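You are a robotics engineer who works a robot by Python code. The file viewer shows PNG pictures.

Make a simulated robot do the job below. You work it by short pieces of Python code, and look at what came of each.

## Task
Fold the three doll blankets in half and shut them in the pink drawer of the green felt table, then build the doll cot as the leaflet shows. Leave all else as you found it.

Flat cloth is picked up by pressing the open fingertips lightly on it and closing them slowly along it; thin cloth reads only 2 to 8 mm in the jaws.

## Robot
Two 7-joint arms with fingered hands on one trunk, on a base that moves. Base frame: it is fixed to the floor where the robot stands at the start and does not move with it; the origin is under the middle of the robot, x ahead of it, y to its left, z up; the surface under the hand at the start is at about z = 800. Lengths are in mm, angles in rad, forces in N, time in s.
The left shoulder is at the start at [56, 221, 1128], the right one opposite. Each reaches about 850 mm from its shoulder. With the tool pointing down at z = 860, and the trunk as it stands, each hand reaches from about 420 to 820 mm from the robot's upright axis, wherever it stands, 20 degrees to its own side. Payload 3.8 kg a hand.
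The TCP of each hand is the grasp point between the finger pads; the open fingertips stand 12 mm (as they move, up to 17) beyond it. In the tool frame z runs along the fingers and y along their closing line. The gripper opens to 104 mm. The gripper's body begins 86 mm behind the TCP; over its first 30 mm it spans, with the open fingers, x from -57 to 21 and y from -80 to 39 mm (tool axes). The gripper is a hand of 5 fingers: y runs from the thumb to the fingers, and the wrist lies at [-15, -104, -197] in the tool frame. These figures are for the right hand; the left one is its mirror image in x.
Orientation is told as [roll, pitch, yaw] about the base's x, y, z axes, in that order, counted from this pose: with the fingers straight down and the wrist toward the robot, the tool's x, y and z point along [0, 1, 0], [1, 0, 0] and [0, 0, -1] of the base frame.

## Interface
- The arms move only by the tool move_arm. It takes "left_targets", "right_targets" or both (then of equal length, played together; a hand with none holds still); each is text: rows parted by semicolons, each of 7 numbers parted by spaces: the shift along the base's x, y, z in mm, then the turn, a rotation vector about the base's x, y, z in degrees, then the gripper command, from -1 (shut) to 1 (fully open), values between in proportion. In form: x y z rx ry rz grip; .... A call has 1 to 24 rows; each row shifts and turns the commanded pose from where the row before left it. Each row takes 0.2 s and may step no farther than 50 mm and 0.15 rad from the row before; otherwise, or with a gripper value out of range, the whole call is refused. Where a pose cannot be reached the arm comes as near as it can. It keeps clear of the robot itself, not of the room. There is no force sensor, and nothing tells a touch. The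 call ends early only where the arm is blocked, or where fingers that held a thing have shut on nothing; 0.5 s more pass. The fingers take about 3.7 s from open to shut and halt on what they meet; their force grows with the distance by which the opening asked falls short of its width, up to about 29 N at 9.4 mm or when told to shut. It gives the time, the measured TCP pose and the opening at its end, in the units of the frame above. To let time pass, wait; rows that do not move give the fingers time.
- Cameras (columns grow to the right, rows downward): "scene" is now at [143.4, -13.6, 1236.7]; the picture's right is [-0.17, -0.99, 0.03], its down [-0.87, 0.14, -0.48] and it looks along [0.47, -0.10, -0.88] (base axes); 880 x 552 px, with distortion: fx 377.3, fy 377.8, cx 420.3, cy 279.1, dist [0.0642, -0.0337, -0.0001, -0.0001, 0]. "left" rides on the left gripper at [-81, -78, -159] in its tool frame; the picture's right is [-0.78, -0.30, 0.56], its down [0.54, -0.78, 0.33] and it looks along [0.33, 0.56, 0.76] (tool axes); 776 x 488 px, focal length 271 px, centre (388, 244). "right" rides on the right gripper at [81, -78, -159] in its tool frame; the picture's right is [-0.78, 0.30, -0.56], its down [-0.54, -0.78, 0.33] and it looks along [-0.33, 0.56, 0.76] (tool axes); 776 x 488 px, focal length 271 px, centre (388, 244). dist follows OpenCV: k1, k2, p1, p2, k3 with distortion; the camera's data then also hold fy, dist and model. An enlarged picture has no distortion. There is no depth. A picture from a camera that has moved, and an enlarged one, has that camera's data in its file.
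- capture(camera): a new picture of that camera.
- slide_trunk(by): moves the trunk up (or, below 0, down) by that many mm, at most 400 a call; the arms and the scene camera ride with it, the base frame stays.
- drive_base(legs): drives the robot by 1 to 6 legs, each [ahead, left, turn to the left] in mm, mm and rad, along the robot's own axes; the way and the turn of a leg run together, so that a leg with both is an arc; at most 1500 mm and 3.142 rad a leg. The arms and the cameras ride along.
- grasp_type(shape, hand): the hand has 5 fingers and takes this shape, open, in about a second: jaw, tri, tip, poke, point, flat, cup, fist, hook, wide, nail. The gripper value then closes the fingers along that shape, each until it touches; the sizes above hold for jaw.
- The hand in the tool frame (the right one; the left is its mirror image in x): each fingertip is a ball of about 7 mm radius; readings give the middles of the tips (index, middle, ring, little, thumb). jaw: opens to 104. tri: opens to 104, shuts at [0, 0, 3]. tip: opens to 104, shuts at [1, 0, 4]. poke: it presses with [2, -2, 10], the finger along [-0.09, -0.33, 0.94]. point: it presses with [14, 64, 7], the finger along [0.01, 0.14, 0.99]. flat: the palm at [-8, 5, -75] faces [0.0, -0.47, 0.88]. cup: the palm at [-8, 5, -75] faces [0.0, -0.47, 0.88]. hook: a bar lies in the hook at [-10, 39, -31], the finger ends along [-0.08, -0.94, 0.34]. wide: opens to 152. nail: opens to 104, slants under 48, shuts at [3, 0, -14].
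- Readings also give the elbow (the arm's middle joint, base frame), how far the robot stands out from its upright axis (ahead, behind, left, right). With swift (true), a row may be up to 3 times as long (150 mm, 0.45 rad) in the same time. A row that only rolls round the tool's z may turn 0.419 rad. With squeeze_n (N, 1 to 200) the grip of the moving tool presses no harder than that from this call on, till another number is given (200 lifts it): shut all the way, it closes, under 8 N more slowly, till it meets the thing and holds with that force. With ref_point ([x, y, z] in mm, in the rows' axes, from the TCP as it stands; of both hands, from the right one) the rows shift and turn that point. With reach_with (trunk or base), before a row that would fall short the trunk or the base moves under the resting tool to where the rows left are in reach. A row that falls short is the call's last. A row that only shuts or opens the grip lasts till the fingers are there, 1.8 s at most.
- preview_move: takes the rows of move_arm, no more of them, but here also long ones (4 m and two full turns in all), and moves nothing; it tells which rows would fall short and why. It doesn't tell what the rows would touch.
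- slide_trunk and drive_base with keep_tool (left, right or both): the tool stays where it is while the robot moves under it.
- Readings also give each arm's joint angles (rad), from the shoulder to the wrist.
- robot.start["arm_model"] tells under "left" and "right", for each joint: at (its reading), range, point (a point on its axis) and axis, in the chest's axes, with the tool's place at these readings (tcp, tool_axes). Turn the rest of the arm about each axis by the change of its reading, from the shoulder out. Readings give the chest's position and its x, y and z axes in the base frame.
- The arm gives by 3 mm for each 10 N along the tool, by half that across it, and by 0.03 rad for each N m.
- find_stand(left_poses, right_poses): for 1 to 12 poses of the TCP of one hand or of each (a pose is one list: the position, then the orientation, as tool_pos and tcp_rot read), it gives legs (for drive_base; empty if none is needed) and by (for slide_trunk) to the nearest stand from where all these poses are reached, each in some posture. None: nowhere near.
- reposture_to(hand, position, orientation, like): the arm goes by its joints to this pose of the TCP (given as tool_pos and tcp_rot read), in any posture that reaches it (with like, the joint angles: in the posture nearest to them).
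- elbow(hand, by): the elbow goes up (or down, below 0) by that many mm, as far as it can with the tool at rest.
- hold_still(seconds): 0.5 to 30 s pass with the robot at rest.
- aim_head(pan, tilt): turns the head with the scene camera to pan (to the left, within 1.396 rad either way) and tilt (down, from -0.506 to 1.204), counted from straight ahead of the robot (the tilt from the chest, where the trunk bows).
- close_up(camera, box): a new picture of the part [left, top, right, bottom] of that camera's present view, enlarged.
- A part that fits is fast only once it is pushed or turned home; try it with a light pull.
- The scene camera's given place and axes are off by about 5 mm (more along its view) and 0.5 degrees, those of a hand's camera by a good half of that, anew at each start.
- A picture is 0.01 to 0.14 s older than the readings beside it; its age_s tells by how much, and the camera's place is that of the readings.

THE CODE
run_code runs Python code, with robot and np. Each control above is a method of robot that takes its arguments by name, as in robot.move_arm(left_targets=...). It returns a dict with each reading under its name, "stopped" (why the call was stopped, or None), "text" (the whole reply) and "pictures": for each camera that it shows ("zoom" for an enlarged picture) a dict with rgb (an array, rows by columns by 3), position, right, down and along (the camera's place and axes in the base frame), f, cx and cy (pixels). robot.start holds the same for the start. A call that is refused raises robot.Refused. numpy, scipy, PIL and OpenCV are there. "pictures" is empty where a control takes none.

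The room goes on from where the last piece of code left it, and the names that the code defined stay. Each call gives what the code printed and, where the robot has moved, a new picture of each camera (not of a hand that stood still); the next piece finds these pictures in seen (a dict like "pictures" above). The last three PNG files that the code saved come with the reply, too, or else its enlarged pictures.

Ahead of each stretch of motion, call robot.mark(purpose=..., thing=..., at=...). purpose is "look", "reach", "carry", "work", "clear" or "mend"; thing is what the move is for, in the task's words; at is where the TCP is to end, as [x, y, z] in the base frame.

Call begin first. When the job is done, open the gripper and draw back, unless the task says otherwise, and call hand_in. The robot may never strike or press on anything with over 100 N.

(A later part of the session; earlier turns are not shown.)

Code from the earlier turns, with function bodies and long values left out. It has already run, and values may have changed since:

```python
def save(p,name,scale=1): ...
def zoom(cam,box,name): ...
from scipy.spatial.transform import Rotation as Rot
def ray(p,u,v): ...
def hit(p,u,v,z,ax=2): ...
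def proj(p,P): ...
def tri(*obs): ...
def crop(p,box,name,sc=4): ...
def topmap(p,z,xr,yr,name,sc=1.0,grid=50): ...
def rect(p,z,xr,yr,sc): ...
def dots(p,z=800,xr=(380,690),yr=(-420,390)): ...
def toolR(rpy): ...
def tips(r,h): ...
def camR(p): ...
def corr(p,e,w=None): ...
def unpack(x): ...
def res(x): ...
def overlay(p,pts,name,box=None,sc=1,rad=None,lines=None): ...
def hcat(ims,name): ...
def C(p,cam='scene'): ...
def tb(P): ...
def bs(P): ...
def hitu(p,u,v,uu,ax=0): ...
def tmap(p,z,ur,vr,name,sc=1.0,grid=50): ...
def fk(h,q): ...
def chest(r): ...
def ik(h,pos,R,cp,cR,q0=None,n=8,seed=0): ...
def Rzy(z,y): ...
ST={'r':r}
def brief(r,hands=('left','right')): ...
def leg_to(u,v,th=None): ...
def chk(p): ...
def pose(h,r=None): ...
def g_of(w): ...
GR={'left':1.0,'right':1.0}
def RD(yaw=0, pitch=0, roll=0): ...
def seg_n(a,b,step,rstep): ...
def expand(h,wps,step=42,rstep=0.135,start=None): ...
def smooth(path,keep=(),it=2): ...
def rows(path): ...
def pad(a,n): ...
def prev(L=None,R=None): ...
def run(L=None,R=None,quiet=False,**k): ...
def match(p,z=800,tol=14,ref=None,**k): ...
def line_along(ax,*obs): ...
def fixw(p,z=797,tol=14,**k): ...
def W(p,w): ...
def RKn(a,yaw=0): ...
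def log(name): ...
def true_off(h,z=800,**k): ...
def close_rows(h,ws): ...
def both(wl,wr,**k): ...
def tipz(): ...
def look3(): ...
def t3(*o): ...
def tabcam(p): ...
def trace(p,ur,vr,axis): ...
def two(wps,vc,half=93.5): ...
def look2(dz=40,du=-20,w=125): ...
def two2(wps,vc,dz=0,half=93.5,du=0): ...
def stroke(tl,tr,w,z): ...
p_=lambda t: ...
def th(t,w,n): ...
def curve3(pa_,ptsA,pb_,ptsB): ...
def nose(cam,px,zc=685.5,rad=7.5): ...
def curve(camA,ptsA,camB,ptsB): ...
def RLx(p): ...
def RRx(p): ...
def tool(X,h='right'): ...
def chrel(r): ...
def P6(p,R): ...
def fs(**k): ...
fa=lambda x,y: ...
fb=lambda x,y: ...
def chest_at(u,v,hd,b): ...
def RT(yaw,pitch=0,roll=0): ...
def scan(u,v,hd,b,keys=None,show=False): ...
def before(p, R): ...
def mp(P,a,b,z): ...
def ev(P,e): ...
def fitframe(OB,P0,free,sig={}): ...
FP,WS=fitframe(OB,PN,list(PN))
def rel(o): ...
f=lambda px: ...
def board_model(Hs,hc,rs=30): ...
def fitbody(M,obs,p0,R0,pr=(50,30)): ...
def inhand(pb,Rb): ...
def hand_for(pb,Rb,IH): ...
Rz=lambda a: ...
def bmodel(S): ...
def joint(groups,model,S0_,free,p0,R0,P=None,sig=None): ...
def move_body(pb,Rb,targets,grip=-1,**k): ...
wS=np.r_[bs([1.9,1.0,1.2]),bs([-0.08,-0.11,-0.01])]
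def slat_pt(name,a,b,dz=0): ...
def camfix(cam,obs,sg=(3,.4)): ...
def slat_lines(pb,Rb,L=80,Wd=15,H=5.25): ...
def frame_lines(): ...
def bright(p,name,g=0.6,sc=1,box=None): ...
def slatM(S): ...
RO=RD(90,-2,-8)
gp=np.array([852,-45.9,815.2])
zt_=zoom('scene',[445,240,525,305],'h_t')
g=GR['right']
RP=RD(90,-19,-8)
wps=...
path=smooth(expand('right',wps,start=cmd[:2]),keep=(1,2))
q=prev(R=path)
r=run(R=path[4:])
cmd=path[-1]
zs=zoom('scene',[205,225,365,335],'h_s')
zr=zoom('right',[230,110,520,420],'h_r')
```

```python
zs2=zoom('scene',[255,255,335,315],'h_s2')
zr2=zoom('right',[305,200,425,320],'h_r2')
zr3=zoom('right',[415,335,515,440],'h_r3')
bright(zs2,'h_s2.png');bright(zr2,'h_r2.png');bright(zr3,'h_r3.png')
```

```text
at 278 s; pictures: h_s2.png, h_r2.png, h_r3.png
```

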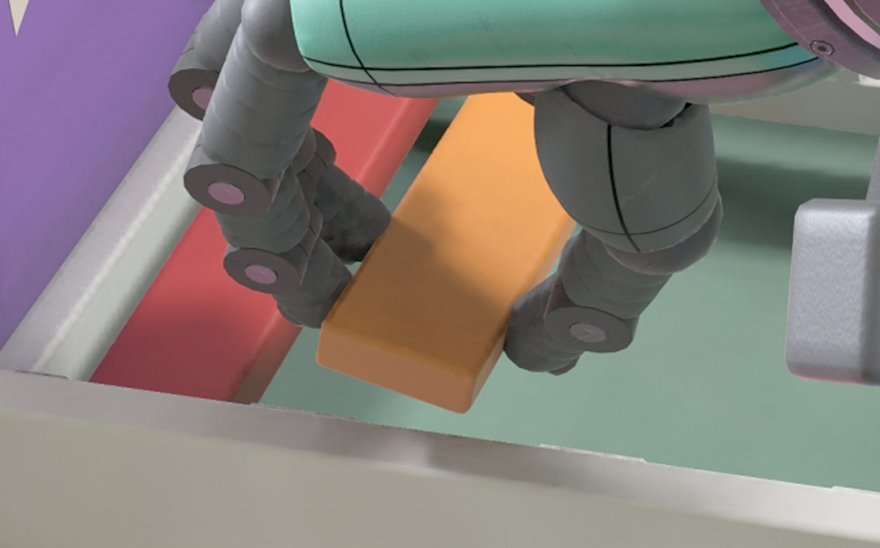

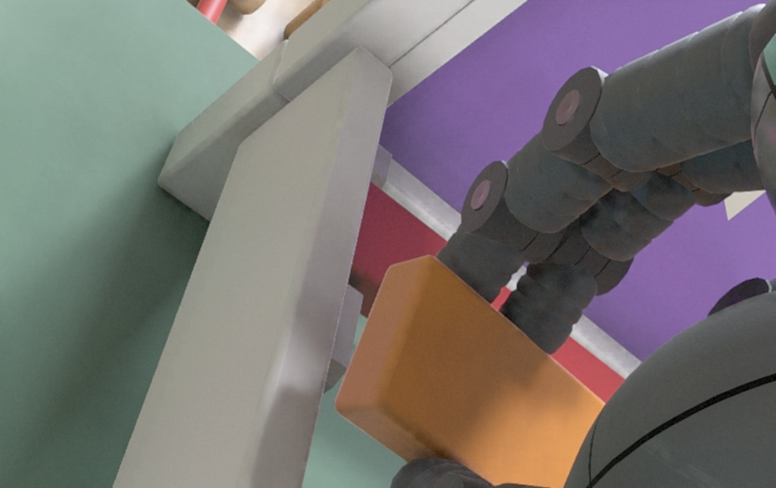

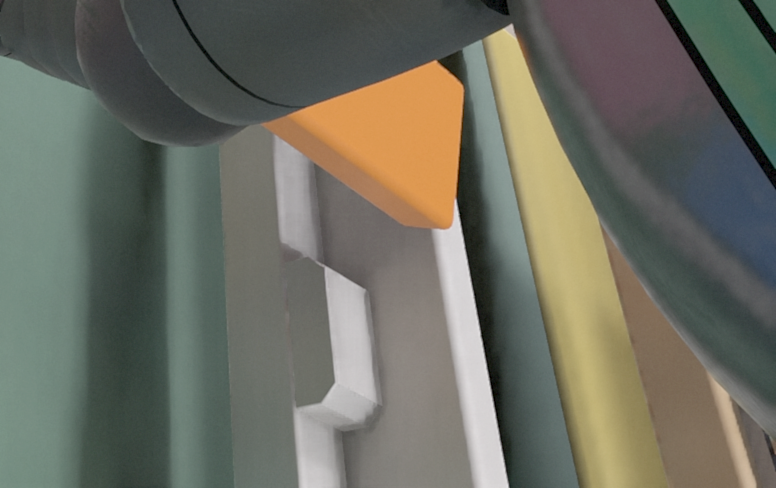

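```python
c3=C(zr3,'right')
for b in (90,30,-30): print(b,proj(c3,ev(FP,f'68,{b}+13.25,48.3')).round(),proj(c3,ev(FP,f'68,{b}-13.25,48.3')).round())
ph,Rh=pose('right');pb0=ph+[62,0,-3];Rb0=Rot.from_euler('xy',[17,3],degrees=True).as_matrix()
gS=[(W(C(zs2),wS),[],[('nlt',322,324),('nlb',314,364),('nrt',473,374),('nrb',466,416)]),
    (W(C(zs),wS),[('-Do,Lh+pw,zt',46,179),('-Do,Lh-pw,zt',112,187),('-Dc,Lh-pw,zt',152,143),('-Do,Lh-pw,0',243,523)],[])]
gR=[(C(zr2,'right'),[('-Do,Lh-pw,0',156,183),('-Db,Lh-pw,zr',393,70)],[('nlt',432,253),('nlb',389,265),('nrb',332,410),('nrt',385,406)]),
    (c3,[('68,30+13.25,48.3',284,262),('68,30-13.25,48.3',295,407),('68,30-10.25,58.1',335,384),('68,30+10.25,58.1',325,265)],[('frt',452,229),('frb',405,226),('flt',464,84)]),
    (C(zr,'right'),[('-Do,Lh+pw,zt',466,42),('-Dc,Lh-pw,zt',494.5,88)],[])]
SS=dict(L=79.3,W=14.8,H=5.4)
pbR,RbR,ws,S=joint([gS,gR],slatM,SS,[],pb0,Rb0,sig=[0.3,1])
def show3(items,pb,Rb,S):
    for i,(c,sc) in enumerate(items):
        c=dict(c);c['rgb']=(255*(c['rgb']/255.)**0.65).astype(np.uint8)
        overlay(c,[],f'o{i+1}.png',lines=slat_lines(pb,Rb,S['L'],S['W'],S['H'])+frame_lines(),sc=sc)
show3([(W(c3,ws[1]),1),(W(C(zr,'right'),ws[1]),1.6),(W(W(C(zs2),wS),ws[0]),1)],pbR,RbR,S)
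cs=W(W(C(zs2),wS),ws[0]);cw=W(C(zr2,'right'),ws[1])
print('idx',t3((cs,310,292),(cw,472,272)),'mid',t3((cs,358,228),(cw,540,318)))
print('thumb',t3((cs,540,335),(W(C(zr,'right'),ws[1]),391,338)))
tp=tips(ST['r'],'right');print(tb(tp[0]).round(1),tb(tp[1]).round(1),tb(tp[4]).round(1))
```

```text
90 [245. -13.] [254.  90.]
30 [266. 242.] [278. 383.]
-30 [296. 599.] [313. 807.]
  fr [] body [2.  0.9 2.3 0.8]
  fr [1.8 1.2 1.9 1. ] body []
  fr [1.1 5.7] body [1.6 2.2 3.8 5.6]
  fr [1.6 0.3 3.  3.8] body [2.5 0.9 2.6]
  fr [0.5 0.8] body []
  cam [-0.2 -0.1  0.4] [ 0.03 -0.05 -0.04]
  cam [-3.2  2.7  2.1] [-0.56  0.38  0.43]
pose [746.3 278.3 890.7] [15.61  4.39  0.99] {}
idx (array([681.3, 298.6, 900.5]), array([0.4, 0.4])) mid (array([695. , 293.9, 905.6]), array([0.4, 0.4]))
thumb (array([691.6, 259.4, 886.5]), array([0.2, 0.2]))
[682.8 293.6 899.1] [699.7 292.9 900.7] [691.  255.9 887.2]
at 278 s; pictures: o1.png, o2.png, o3.png
```

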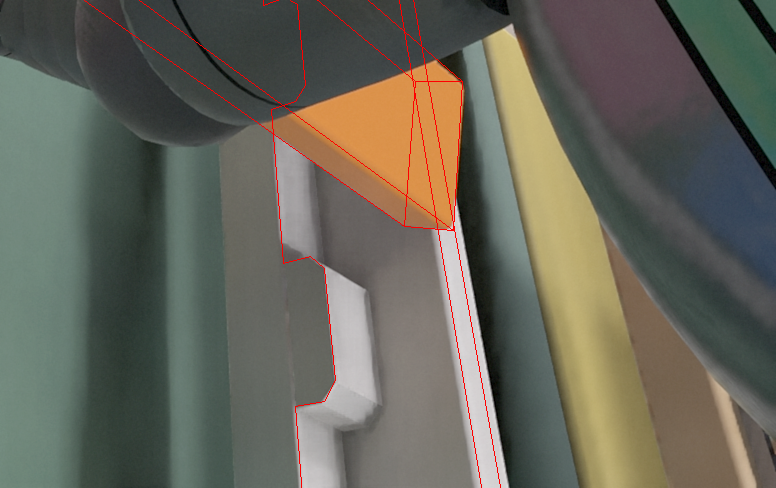

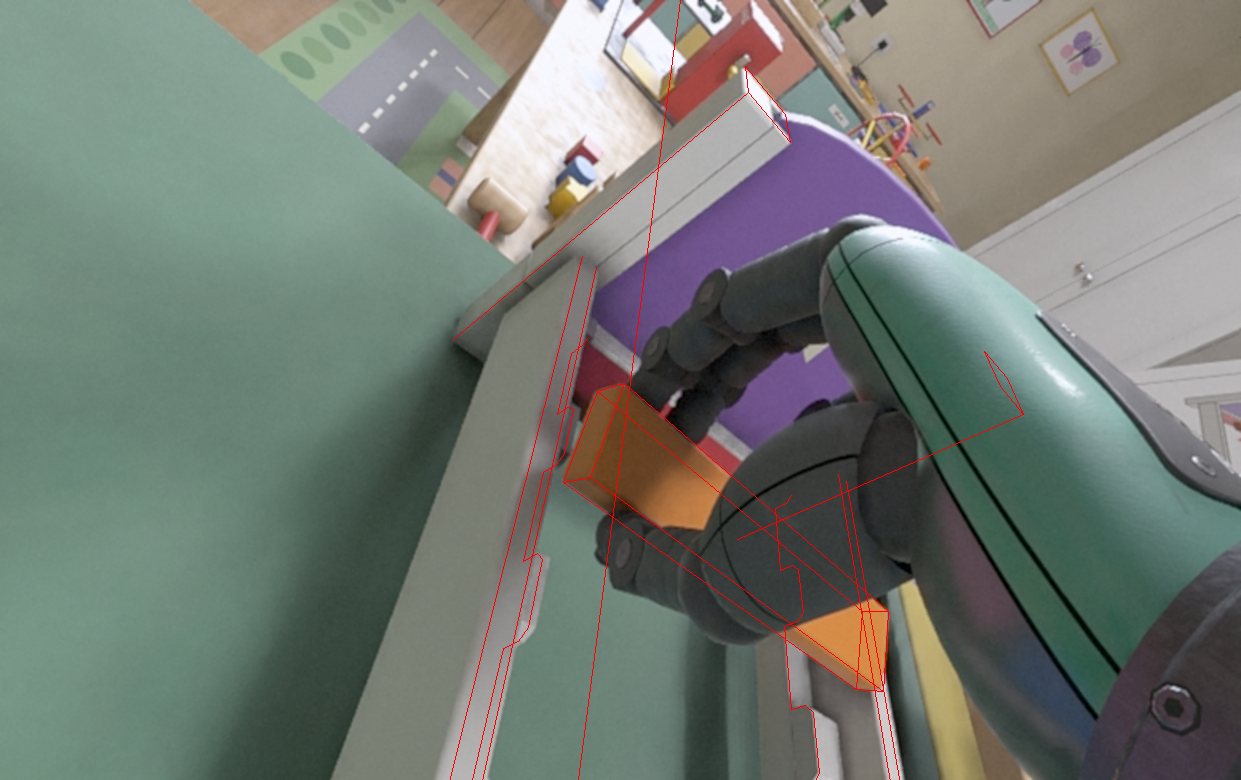

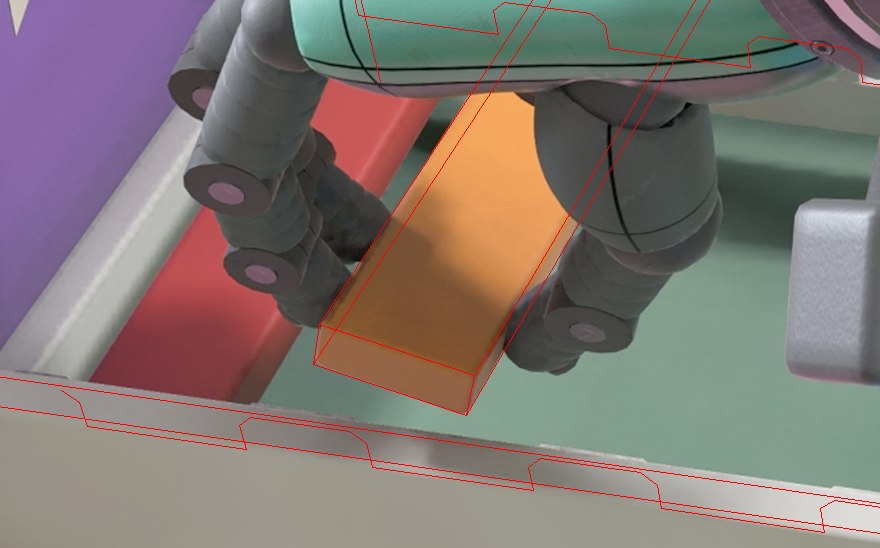

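```python
Rt=Rot.from_euler('xy',[20,1],degrees=True).as_matrix()
path=move_body(pbR,RbR,[((754.5,279.2,886),Rt,1),((754.5,279.2,876),Rt,1),((754.5,279.2,867),Rt,1),((754.5,279.2,862.5),Rt,1),((754.5,279.2,860.2),Rt,1)],grip=GR['right'])
IHr=inhand(pbR,RbR)
# keep rows relative to the commanded pose
path=[(cmd[0],cmd[1],GR['right'])]+path[1:]
for p in path: print(p[0].round(1))
r=run(R=path); cmd=path[-1]
zs=zoom('scene',[245,245,345,325],'h_s')
zr=zoom('right',[290,170,520,420],'h_r')
bright(zs,'h_s.png');bright(zr,'h_r.png')
```

```text
[692. 274. 898.]
[699.1 276.1 889. ]
[699.1 276.1 879. ]
[699.1 276.1 870. ]
[699.1 276.1 865.5]
[699.1 276.1 863.2]
t 279.6 stopped None base [130.4, -34.2, 0.763] tb [133.4 -19.7]
right uvz [699.5 276.5 863.2] rot [-0.203, -0.421, 1.459] w 25.5 q [-1.162, 2.468, 0.307, 1.587, 1.967, 0.515, -0.164] elb [ 606.  -77. 1269.]
  err right [0.3 0.5 0. ] [ 0.5 -0.   0.1]
at 280 s; pictures: scene, right, h_s.png, h_r.png
```

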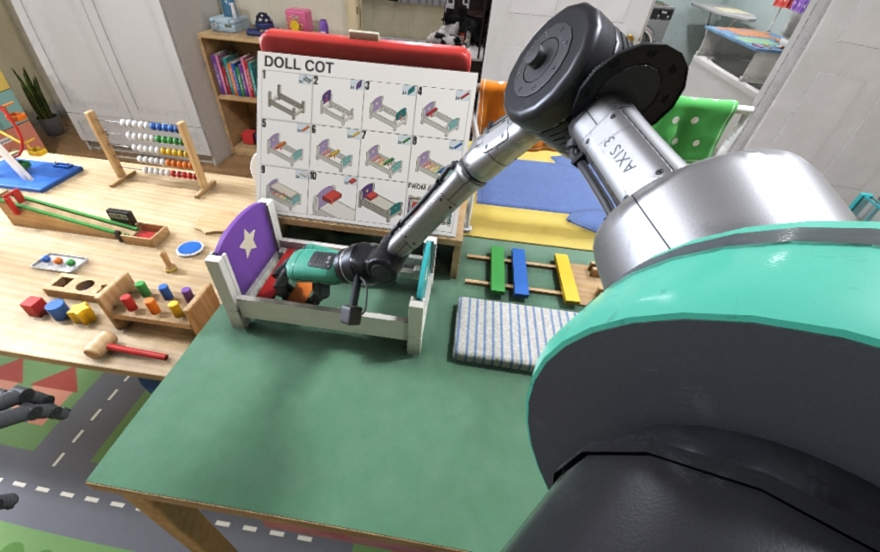

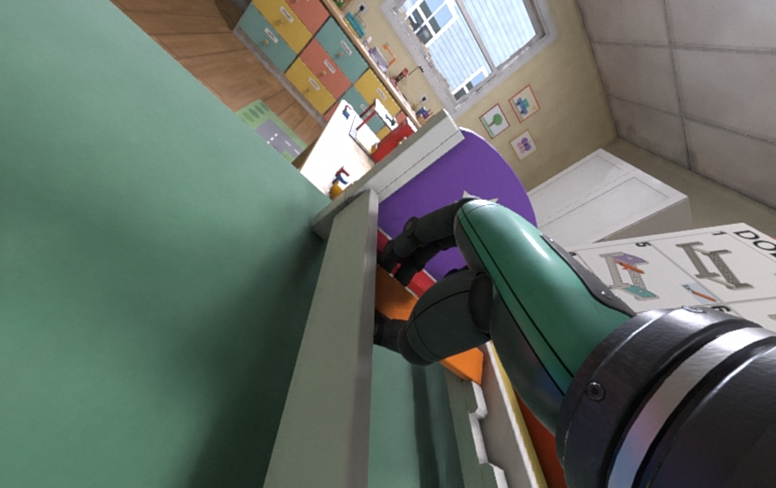

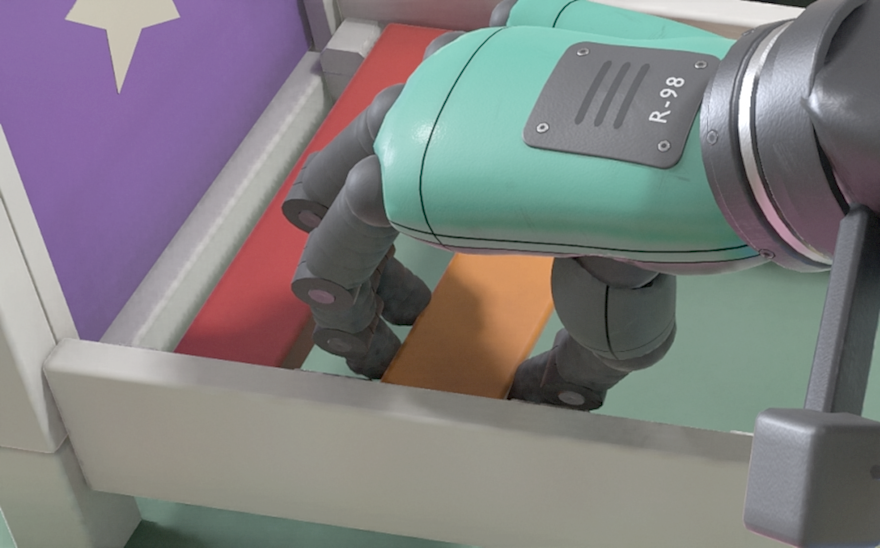

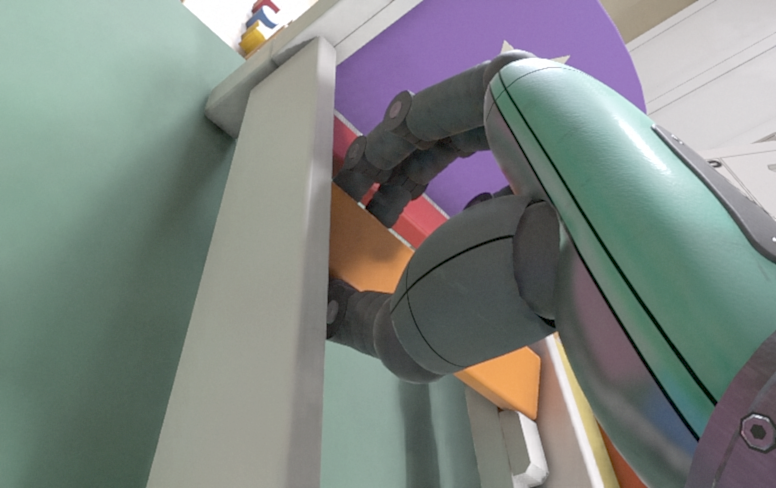

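```python
robot.mark(purpose='clear',thing='orange slat',at=list(bs([699,255,910])))
path=expand('right',[(None,None,g_of(35),1)],start=cmd[:2])
r=run(R=path)
zs=zoom('scene',[245,245,345,325],'h_s')
zr=zoom('right',[290,170,520,420],'h_r')
zy=zoom('scene',[470,235,600,320],'h_y')
bright(zs,'h_s.png');bright(zr,'h_r.png');save(zy,'h_y.png')
```

```text
t 281.1 stopped None base [130.4, -34.2, 0.763] tb [133.4 -19.7]
right uvz [699.7 276.2 862.7] rot [-0.202, -0.419, 1.459] w 33.9 q [-1.162, 2.468, 0.307, 1.587, 1.97, 0.513, -0.168] elb [ 606.  -77. 1269.]
  err right [ 0.6  0.2 -0.5] [0.4 0.  0.1]
at 281 s; pictures: scene, right, h_s.png, h_r.png, h_y.png
```

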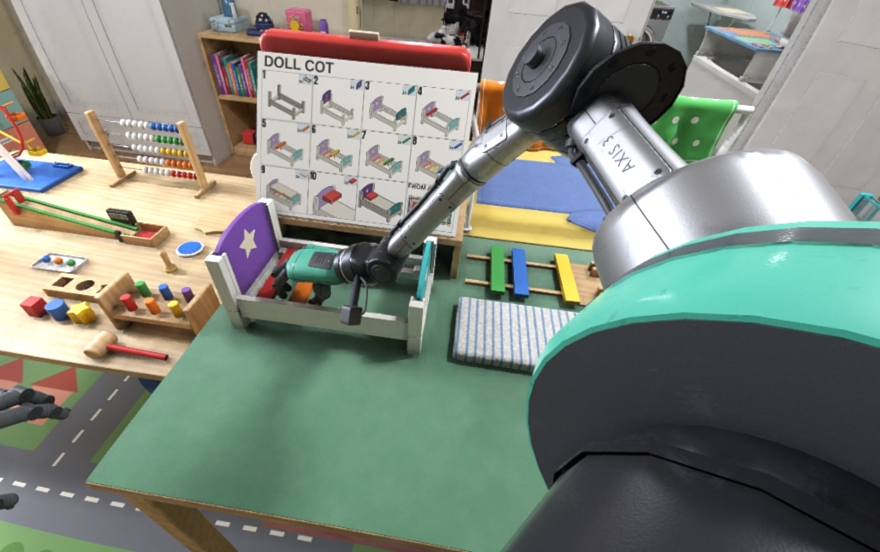

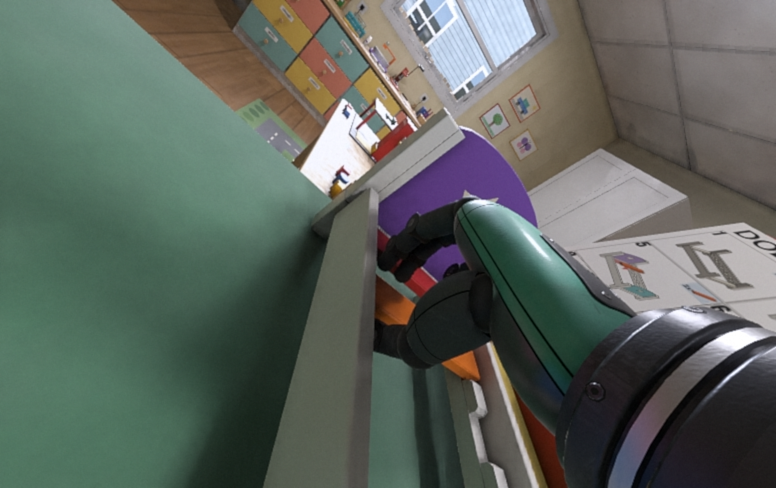

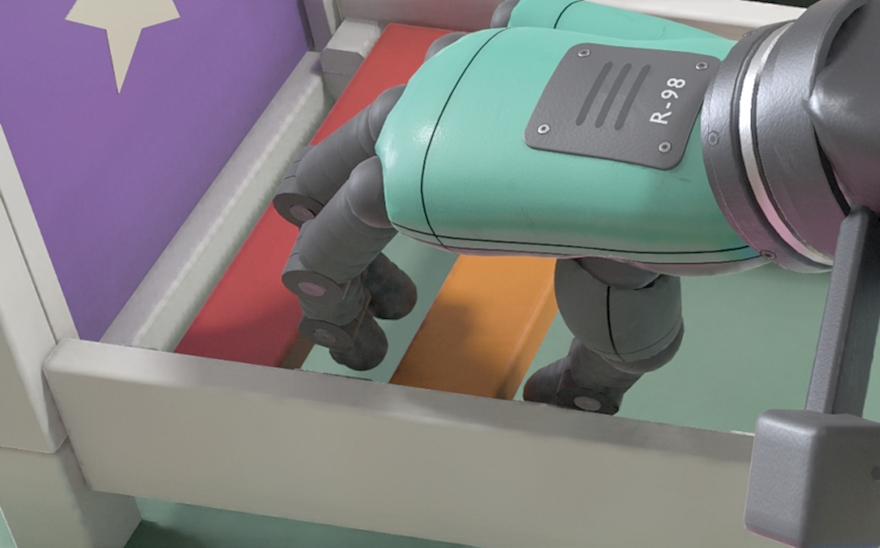

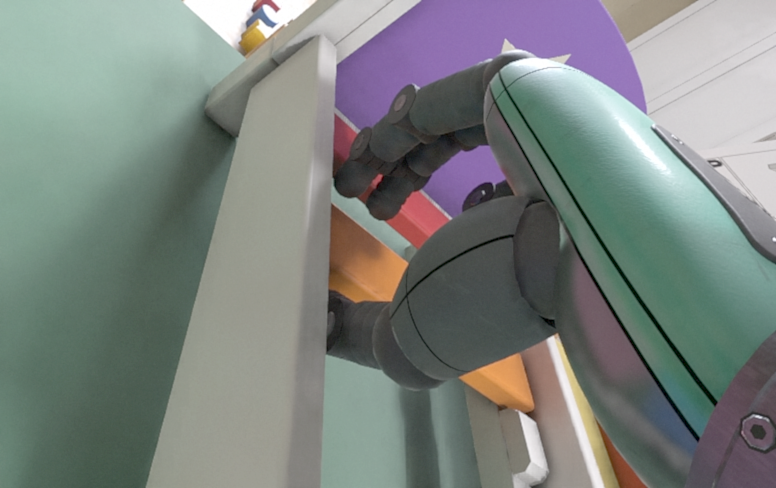

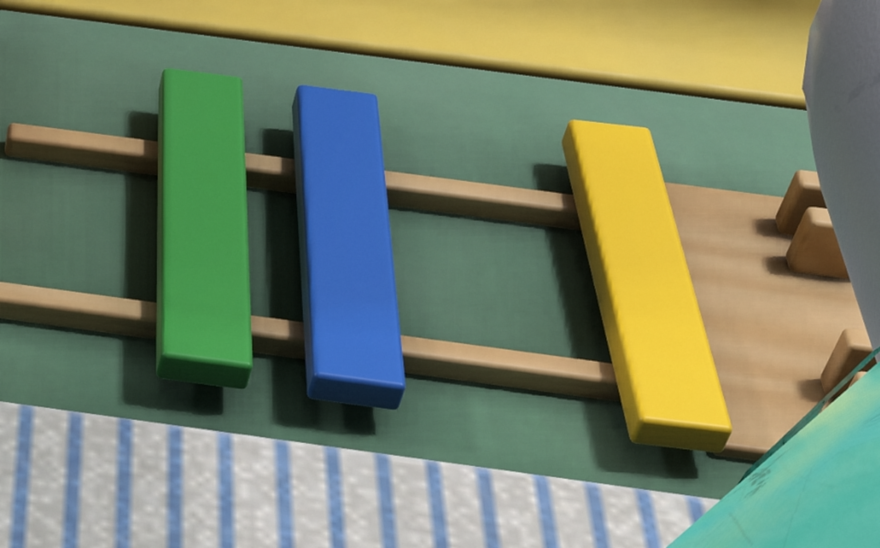

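```python
cy_=W(C(zy),wS);SLP={}
for n,pts in dict(yellow=[(638,420),(731,429),(570,121),(649,127)],green=[(162,356),(252,365),(164,69),(242,77)],blue=[(313,376),(405,386),(299,85),(377,94)]).items():
    P=np.array([tb(hit(cy_,x,y,817.7)) for x,y in pts]);d=P[2:].mean(0)-P[:2].mean(0)
    SLP[n]=(P.mean(0),np.degrees(np.arctan2(d[1],d[0])));print(n,P.round(1).tolist(),SLP[n])
RY=RD(90,0,-10)
p0=cmd[0];g=g_of(35)
wps=[(p0+[0,-3,14],cmd[1],g,1),(p0+[0,-16,48],cmd[1],g,1),((712,180,968),RD(90,-18,-11),g),((735,70,985),RD(90,-12,-10),g),((775,-50,965),RD(90,-6,-10),g),((840,-190,900),RD(90,-2,-10),g),((882,-248,842),RY,g)]
path=smooth(expand('right',wps,start=cmd[:2]),keep=(1,))
for p in path: print(p[0].round())
q=prev(R=path+expand('right',[((887,-248,815),RY,g,1)],start=path[-1][:2])[1:])
```

```text
yellow [[835.8, -234.4, 817.7], [837.5, -264.2, 817.7], [994.6, -231.2, 817.7], [997.1, -260.5, 817.7]] (array([ 916.238, -247.589,  817.7  ]), np.float64(1.243630012039485))
green [[835.5, -80.5, 817.7], [837.1, -109.9, 817.7], [994.8, -80.4, 817.7], [996.1, -109.7, 817.7]] (array([915.866, -95.116, 817.7  ]), np.float64(0.055198102055290056))
blue [[835.7, -129.8, 817.7], [836.9, -159.7, 817.7], [995.6, -131.0, 817.7], [996.1, -160.1, 817.7]] (array([ 916.096, -145.12 ,  817.7  ]), np.float64(-0.2934658485918885))
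[699. 276. 863.]
[699. 273. 877.]
[701. 255. 906.]
[704. 233. 929.]
[708. 206. 948.]
[713. 176. 963.]
[720. 143. 973.]
[727. 107. 979.]
[736.  72. 981.]
[745.  40. 979.]
[755.  10. 975.]
[765. -20. 969.]
[777. -52. 961.]
[792. -85. 948.]
[ 808. -120.  932.]
[ 824. -154.  916.]
[ 839. -184.  899.]
[ 854. -208.  880.]
[ 868. -229.  861.]
[ 882. -248.  842.]
right hand would fall short: row 19, 20 (row 19: joint 1 at its end (1 is at the shoulder); short by 7.0 mm and 0.0 rad; another posture of the arm reaches the last pose; with reach_with the robot looks for a place from which the rows are in reach)
right fingertips at the last pose, as now bent (base frame): [[851.0, -318.0, 810.0], [867.0, -321.0, 813.0], [868.0, -352.0, 877.0], [879.0, -355.0, 885.0], [853.0, -369.0, 812.0]]
at 281 s; pictures: scene
```

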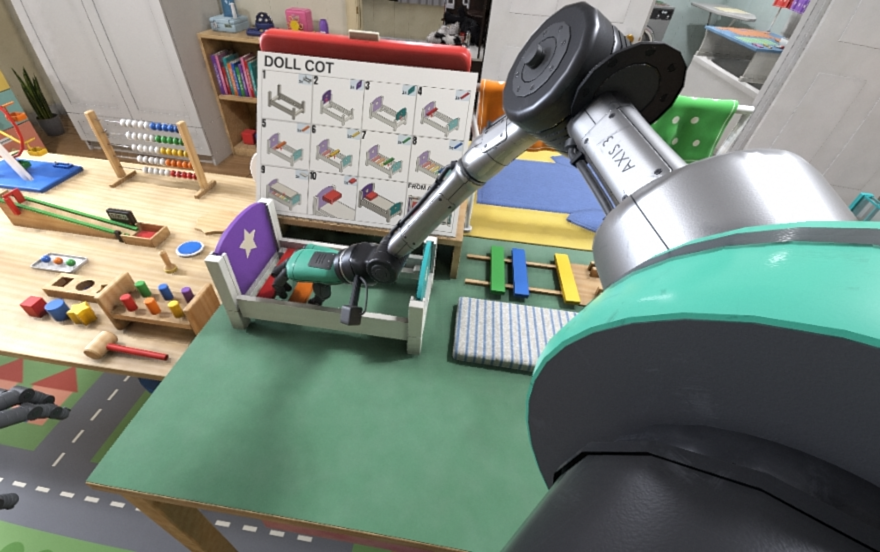

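```python
def ypath(RY,ug=886):
    wps=[(p0+[0,-3,14],cmd[1],g,1),(p0+[0,-16,48],cmd[1],g,1),((712,180,968),RD(90,-18,-11),g),((735,70,985),RD(90,-12,-10),g),((775,-50,965),RD(90,-4,-10),g),((840,-190,900),RY,g),((ug-5,-248,842),RY,g)]
    path=smooth(expand('right',wps,start=cmd[:2]),keep=(1,))
    return path,path+expand('right',[((ug,-248,815),RY,g,1)],start=path[-1][:2])[1:]
for a in [(91,4,-11),(91,6,-12),(91,3,-14),(91,8,-10)]:
    print(a);q=prev(R=ypath(RD(*a))[1])
print(robot.start['arm_model']['right'])
```

```text
(91, 4, -11)
right hand would fall short: row 20 (row 20: joint 1 at its end (1 is at the shoulder); short by 22.0 mm and 0.0 rad; another posture of the arm reaches the last pose; with reach_with the robot looks for a place from which the rows are in reach)
right fingertips at the last pose, as now bent (base frame): [[849.0, -318.0, 808.0], [866.0, -321.0, 811.0], [867.0, -348.0, 878.0], [878.0, -349.0, 885.0], [852.0, -370.0, 814.0]]
(91, 6, -12)
right hand would fall short: row 20 (row 20: joint 1 at its end (1 is at the shoulder); short by 13.0 mm and 0.0 rad; another posture of the arm reaches the last pose; with reach_with the robot looks for a place from which the rows are in reach)
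right fingertips at the last pose, as now bent (base frame): [[849.0, -319.0, 807.0], [866.0, -321.0, 811.0], [866.0, -345.0, 878.0], [877.0, -346.0, 886.0], [852.0, -370.0, 815.0]]
(91, 3, -14)
right hand would fall short: row 20 (row 20: joint 1 at its end (1 is at the shoulder); short by 13.0 mm and 0.0 rad; another posture of the arm reaches the last pose; with reach_with the robot looks for a place from which the rows are in reach)
right fingertips at the last pose, as now bent (base frame): [[850.0, -318.0, 808.0], [866.0, -321.0, 812.0], [863.0, -348.0, 879.0], [874.0, -350.0, 886.0], [852.0, -370.0, 813.0]]
(91, 8, -10)
right hand would fall short: row 20 (row 20: joint 1 at its end (1 is at the shoulder); short by 17.0 mm and 0.0 rad; another posture of the arm reaches the last pose; with reach_with the robot looks for a place from which the rows are in reach)
right fingertips at the last pose, as now bent (base frame): [[849.0, -319.0, 806.0], [866.0, -321.0, 809.0], [868.0, -343.0, 878.0], [879.0, -344.0, 885.0], [852.0, -370.0, 816.0]]
{'at': [0.79919, 1.05959, -0.51697, 2.04081, 0.8793, -1.39766, 0.67195], 'range': [[-1.15192, 2.96706], [-0.40143, 2.56563], [-2.56563, 2.56563], [0.03491, 2.51327], [-2.86234, 2.86234], [-2.00713, 2.00713], [-3.00197, 3.00197]], 'point': [[39.7, -152.0, 0.2], [39.7, -221.0, 0.2], [70.4, -297.5, -29.6], [169.2, -468.6, -89.8], [259.6, -424.3, -48.0], [406.1, -288.1, 50.6], [445.8, -287.6, 12.5]], 'axis': [[0.0, -1.0, 0.0], [-0.697, 0.0, -0.717], [0.3508, -0.8722, -0.341], [-0.1991, -0.4253, 0.8829], [0.6569, 0.6106, 0.4423], [0.4332, -0.7858, 0.4415], [0.7211, 0.0083, -0.6928]], 'slides': [False, False, False, False, False, False, False], 'tcp': [540.6, -271.1, -127.4], 'tool_axes': [[-0.0024, 1.0, 0.0095], [0.9873, 0.0009, 0.1589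], [0.1589, 0.0097, -0.9873]]}
at 281 s; pictures: scene
```

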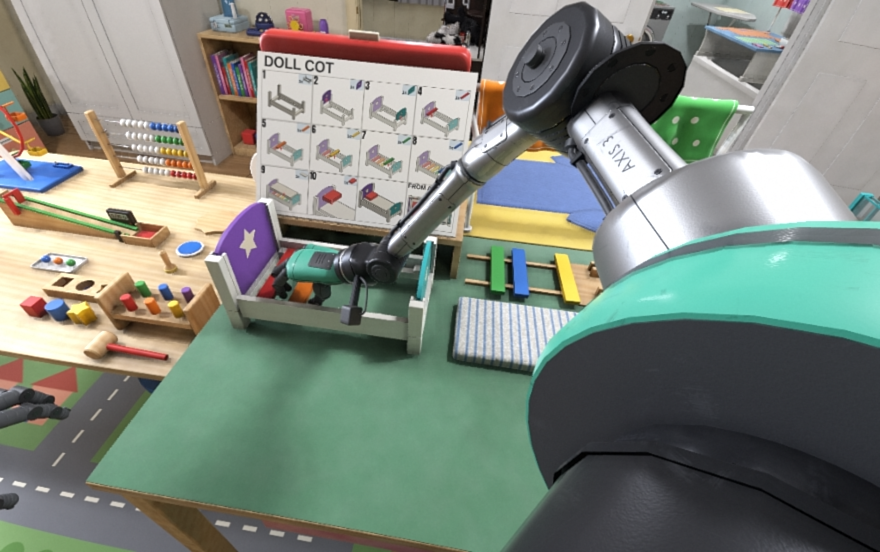

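```python
RY=RD(91,3,-11)
path,full=ypath(RY)
robot.mark(purpose='reach',thing='yellow slat',at=list(bs([886,-249,815])))
r=run(R=path[:14]); cmd=path[13]
rest=full[13:]
q=prev(R=rest)
if 'every row is in reach' not in q['text']:
    r=robot.elbow(hand='right',by=-130); brief(r,['right'])
    q=prev(R=rest)
zc=zoom('scene',[230,225,380,325],'h_c')
```

```text
t 284.3 stopped None base [130.4, -34.2, 0.763] tb [133.4 -19.7]
right uvz [791.9 -85.4 947.2] rot [-0.181, -0.047, 1.466] w 33.9 q [-0.25, 2.306, -0.784, 1.684, 0.702, 0.71, 0.761] elb [ 550. -230. 1382.]
  err right [ 0.2 -0.  -0.8] [ 0.4 -0.1  0. ]
every row is in reach
right fingertips at the last pose, as now bent (base frame): [[849.0, -318.0, 808.0], [866.0, -321.0, 812.0], [867.0, -349.0, 874.0], [877.0, -350.0, 883.0], [852.0, -369.0, 813.0]]
at 284 s; pictures: scene, right, h_c.png
```

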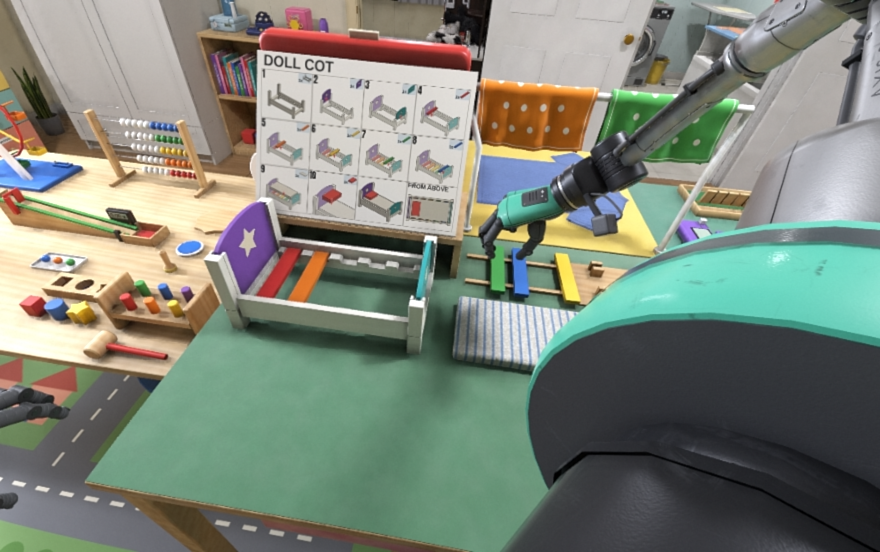

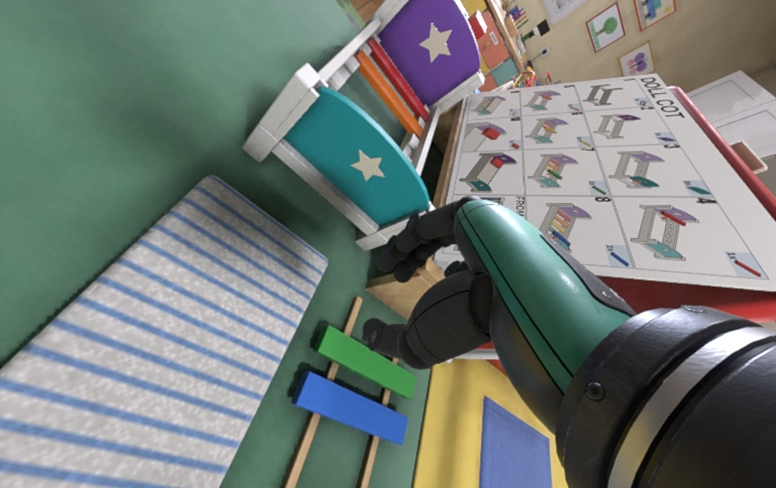

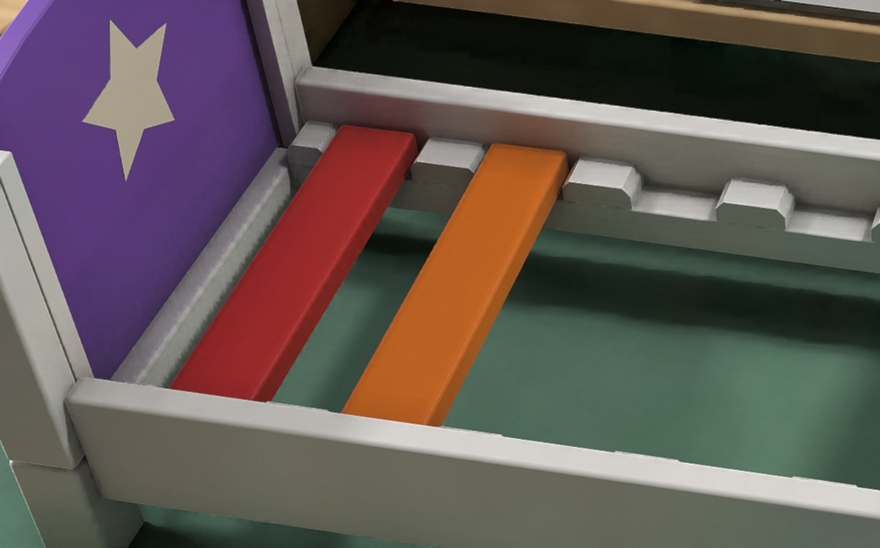

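```python
pp=[(p[0],p[1],g_of(42)) for p in path[13:]]
r=run(R=pp); cmd=pp[-1]
zs=zoom('scene',[520,225,620,315],'h_s')
zr=zoom('right',[250,170,520,440],'h_r')
bright(zs,'h_s.png',0.7);bright(zr,'h_r.png',0.7)
```

```text
t 286.3 stopped None base [130.4, -34.2, 0.763] tb [133.4 -19.7]
right uvz [ 880.9 -248.5  841.7] rot [-0.196, 0.047, 1.475] w 39.5 q [-1.138, 1.826, -0.112, 0.754, 0.435, 1.066, 0.82] elb [ 591. -264. 1216.]
  err right [-0.1 -0.5 -0.3] [ 0.3 -0.2 -0.2]
at 286 s; pictures: scene, right, h_s.png, h_r.png
```

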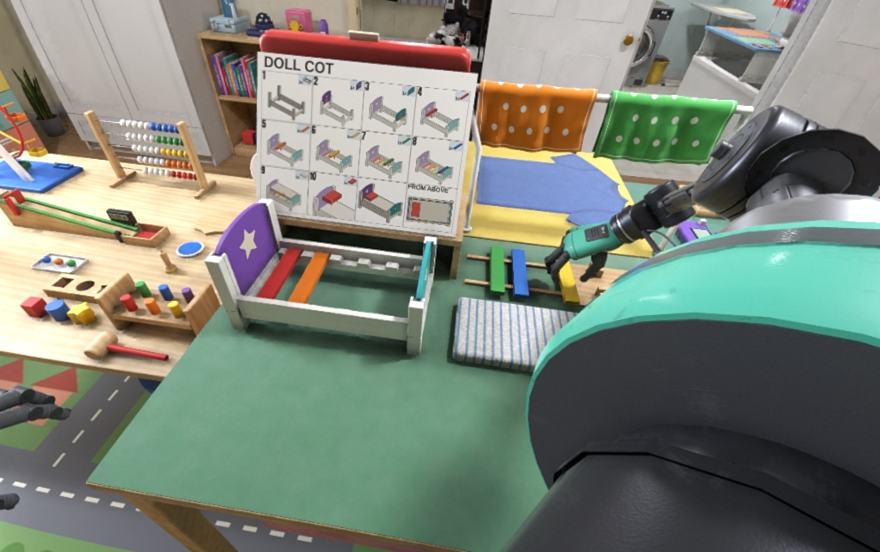

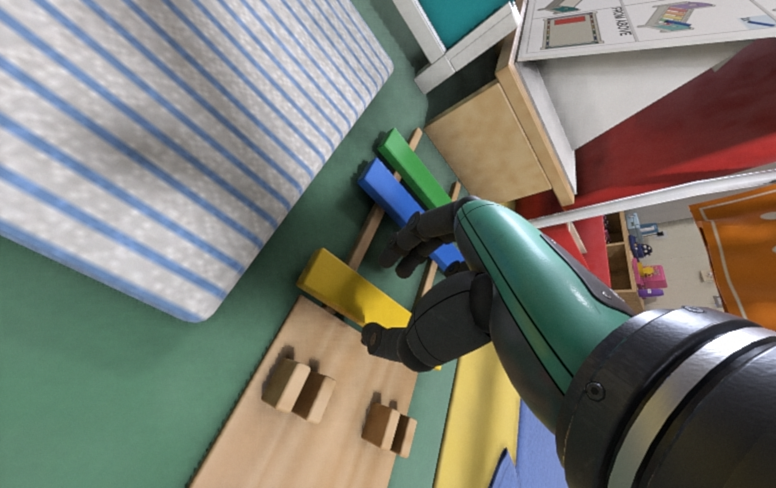

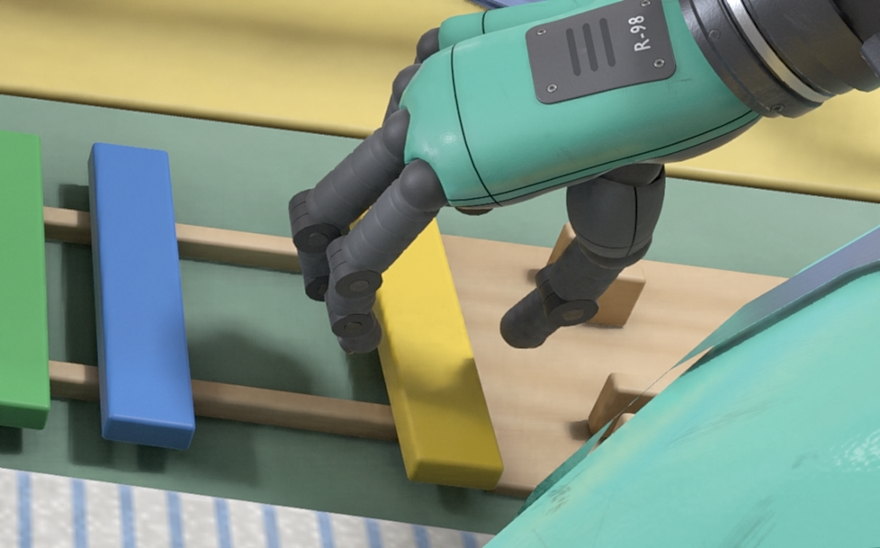

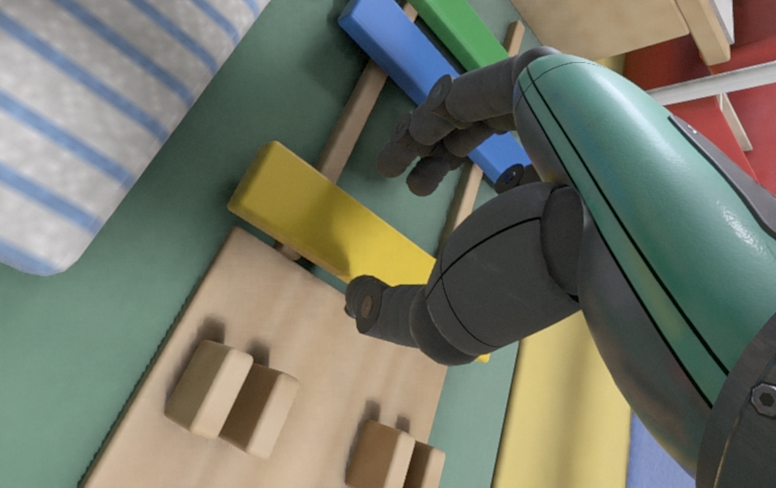

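```python
def spt(n,a,b,dz=0):
    c,y=SLP[n];return bs(c+Rz(y)@[79.6*a,14.8*b,0]+[0,0,dz])
cr=C(zr,'right');cs=W(C(zs),wS)
obs=[(spt('yellow',-1,1),277,139),(spt('yellow',-1,-1),241,207),(spt('yellow',-1,-1,-10.4),225,208),(spt('yellow',1,-1),490,363),(spt('blue',-1,-1),349,23),(spt('blue',-1,-1,-10.4),337,22)]
w=camfix(cr,obs);cw=W(cr,w)
for n,a,b in(('idx tip',(360,334),(393,160)),('thumb',(522,326),(364,295)),('block far-left top',(611,373),(252,355)),('far block NL',(571,222),(402,431))):
    print(n,t3((cs,*a),(cw,*b)))
tp=tips(ST['r'],'right');print(tb(tp[0]).round(1),tb(tp[1]).round(1),tb(tp[4]).round(1))
print('block base',tb(hit(cw,203,340,804.5)).round(1),tb(hit(cw,165,412,804.5)).round(1))
for z in(820,825,830): print(z,tb(hit(cw,252,355,z)).round(1),tb(hit(cw,227,348,z)).round(1),tb(hit(cw,190,432,z)).round(1))
print('rail',tb(hit(cs,290,393,807.5)).round(1),tb(hit(cs,290,407,807.5)).round(1),tb(hit(cw,352,120,807.5)).round(1),tb(hit(cw,364,122,807.5)).round(1))
```

```text
res 7.9 shift at TCP [ 4.2  3.1 -1.9]
idx tip (array([ 879.6, -216.3,  833.9]), array([0.2, 0.2]))
thumb (array([ 888.6, -272.6,  838.5]), array([0.8, 0.8]))
block far-left top (array([ 862.1, -302. ,  838.5]), array([7.1, 7.1]))
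far block NL (array([ 946.7, -303.6,  832.8]), array([9.8, 9.8]))
[ 874.  -221.5  834.9] [ 890.2 -221.3  839.2] [ 882.4 -277.5  840. ]
block base [ 854.7 -306.3  804.5] [ 854.9 -329.5  804.5]
820 [ 866.2 -305.1  820. ] [ 856.6 -306.5  820. ] [ 858.2 -331.1  820. ]
825 [ 863.4 -305.6  825. ] [ 854.  -306.9  825. ] [ 855.6 -330.7  825. ]
830 [ 860.5 -306.   830. ] [ 851.5 -307.3  830. ] [ 853.  -330.3  830. ]
rail [ 873.2 -198.4  807.5] [ 865.7 -197.7  807.5] [ 867.6 -196.5  807.5] [ 874.  -192.7  807.5]
at 286 s; pictures: none, as the robot has not moved
```

```python
RY=RD(91.2,2,-11); gp=np.array([884,-252.3,818.0]); g=g_of(42)
path=expand('right',[((883,-252,828),RY,g,1),(gp,RY,g,1)],start=cmd[:2])
q=prev(R=path)
if 'every row is in reach' in q['text']:
    r=run(R=path); cmd=path[-1]
    zs=zoom('scene',[530,240,610,310],'h_s')
    zr=zoom('right',[280,190,500,400],'h_r')
    bright(zs,'h_s.png',0.7);bright(zr,'h_r.png',0.7)
```

```text
right hand would fall short: row 1, 2 (row 1: joint 1 at its end (1 is at the shoulder); short by 12.0 mm and 0.017 rad; another posture of the arm reaches the last pose; with reach_with the robot looks for a place from which the rows are in reach)
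right fingertips at the last pose, as now bent (base frame): [[847.0, -319.0, 812.0], [864.0, -321.0, 815.0], [865.0, -354.0, 877.0], [874.0, -356.0, 886.0], [850.0, -376.0, 816.0]]
at 286 s; pictures: scene
```

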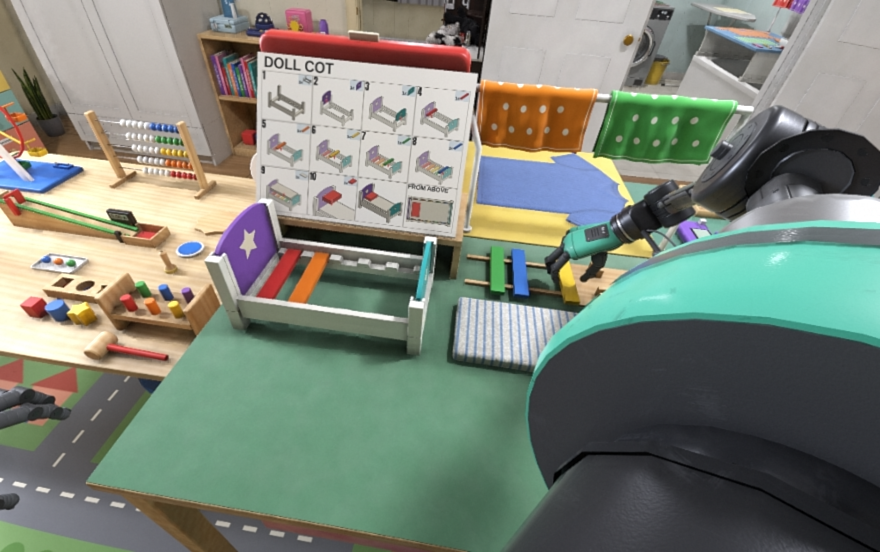

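```python
r=robot.elbow(hand='right',by=-70); brief(r,['right']); print(r['text'][-400:])
path=expand('right',[((883,-252,828),RY,g,1),(gp,RY,g,1)])
q=prev(R=path)
```

```text
t 287.3 stopped None base [130.4, -34.2, 0.763] tb [133.4 -19.7]
right uvz [ 881.8 -247.8  841.5] rot [-0.194, 0.049, 1.475] w 39.5 q [-1.121, 1.754, 0.045, 0.754, 0.222, 1.045, 0.894] elb [ 584. -278. 1211.]
, 0.894]
right_elbow: [549.8, -340.2, 1210.8]
right hand out of reach, approached as far as the arm can: row 1
trunk travel left (down, up): [-292.0, 164.0]
robot x, y, heading: [130.4, -34.2, 0.763]
stands out: [580.0, 360.0, 540.0, 800.0]
chest position: [125.7, -42.7, 1220.9]
chest axes: [[0.7208, 0.6894, -0.0726], [-0.6912, 0.7227, 0.0], [0.0525, 0.0501, 0.9974]]
head pan, tilt: [-0.73, 0.681]
right hand would fall short: row 1, 2 (row 1: joint 1 at its end (1 is at the shoulder); short by 12.0 mm and 0.017 rad; another posture of the arm reaches the last pose; with reach_with the robot looks for a place from which the rows are in reach)
right fingertips at the last pose, as now bent (base frame): [[846.0, -319.0, 812.0], [863.0, -321.0, 815.0], [864.0, -354.0, 877.0], [874.0, -355.0, 887.0], [849.0, -376.0, 817.0]]
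at 287 s; pictures: scene
```

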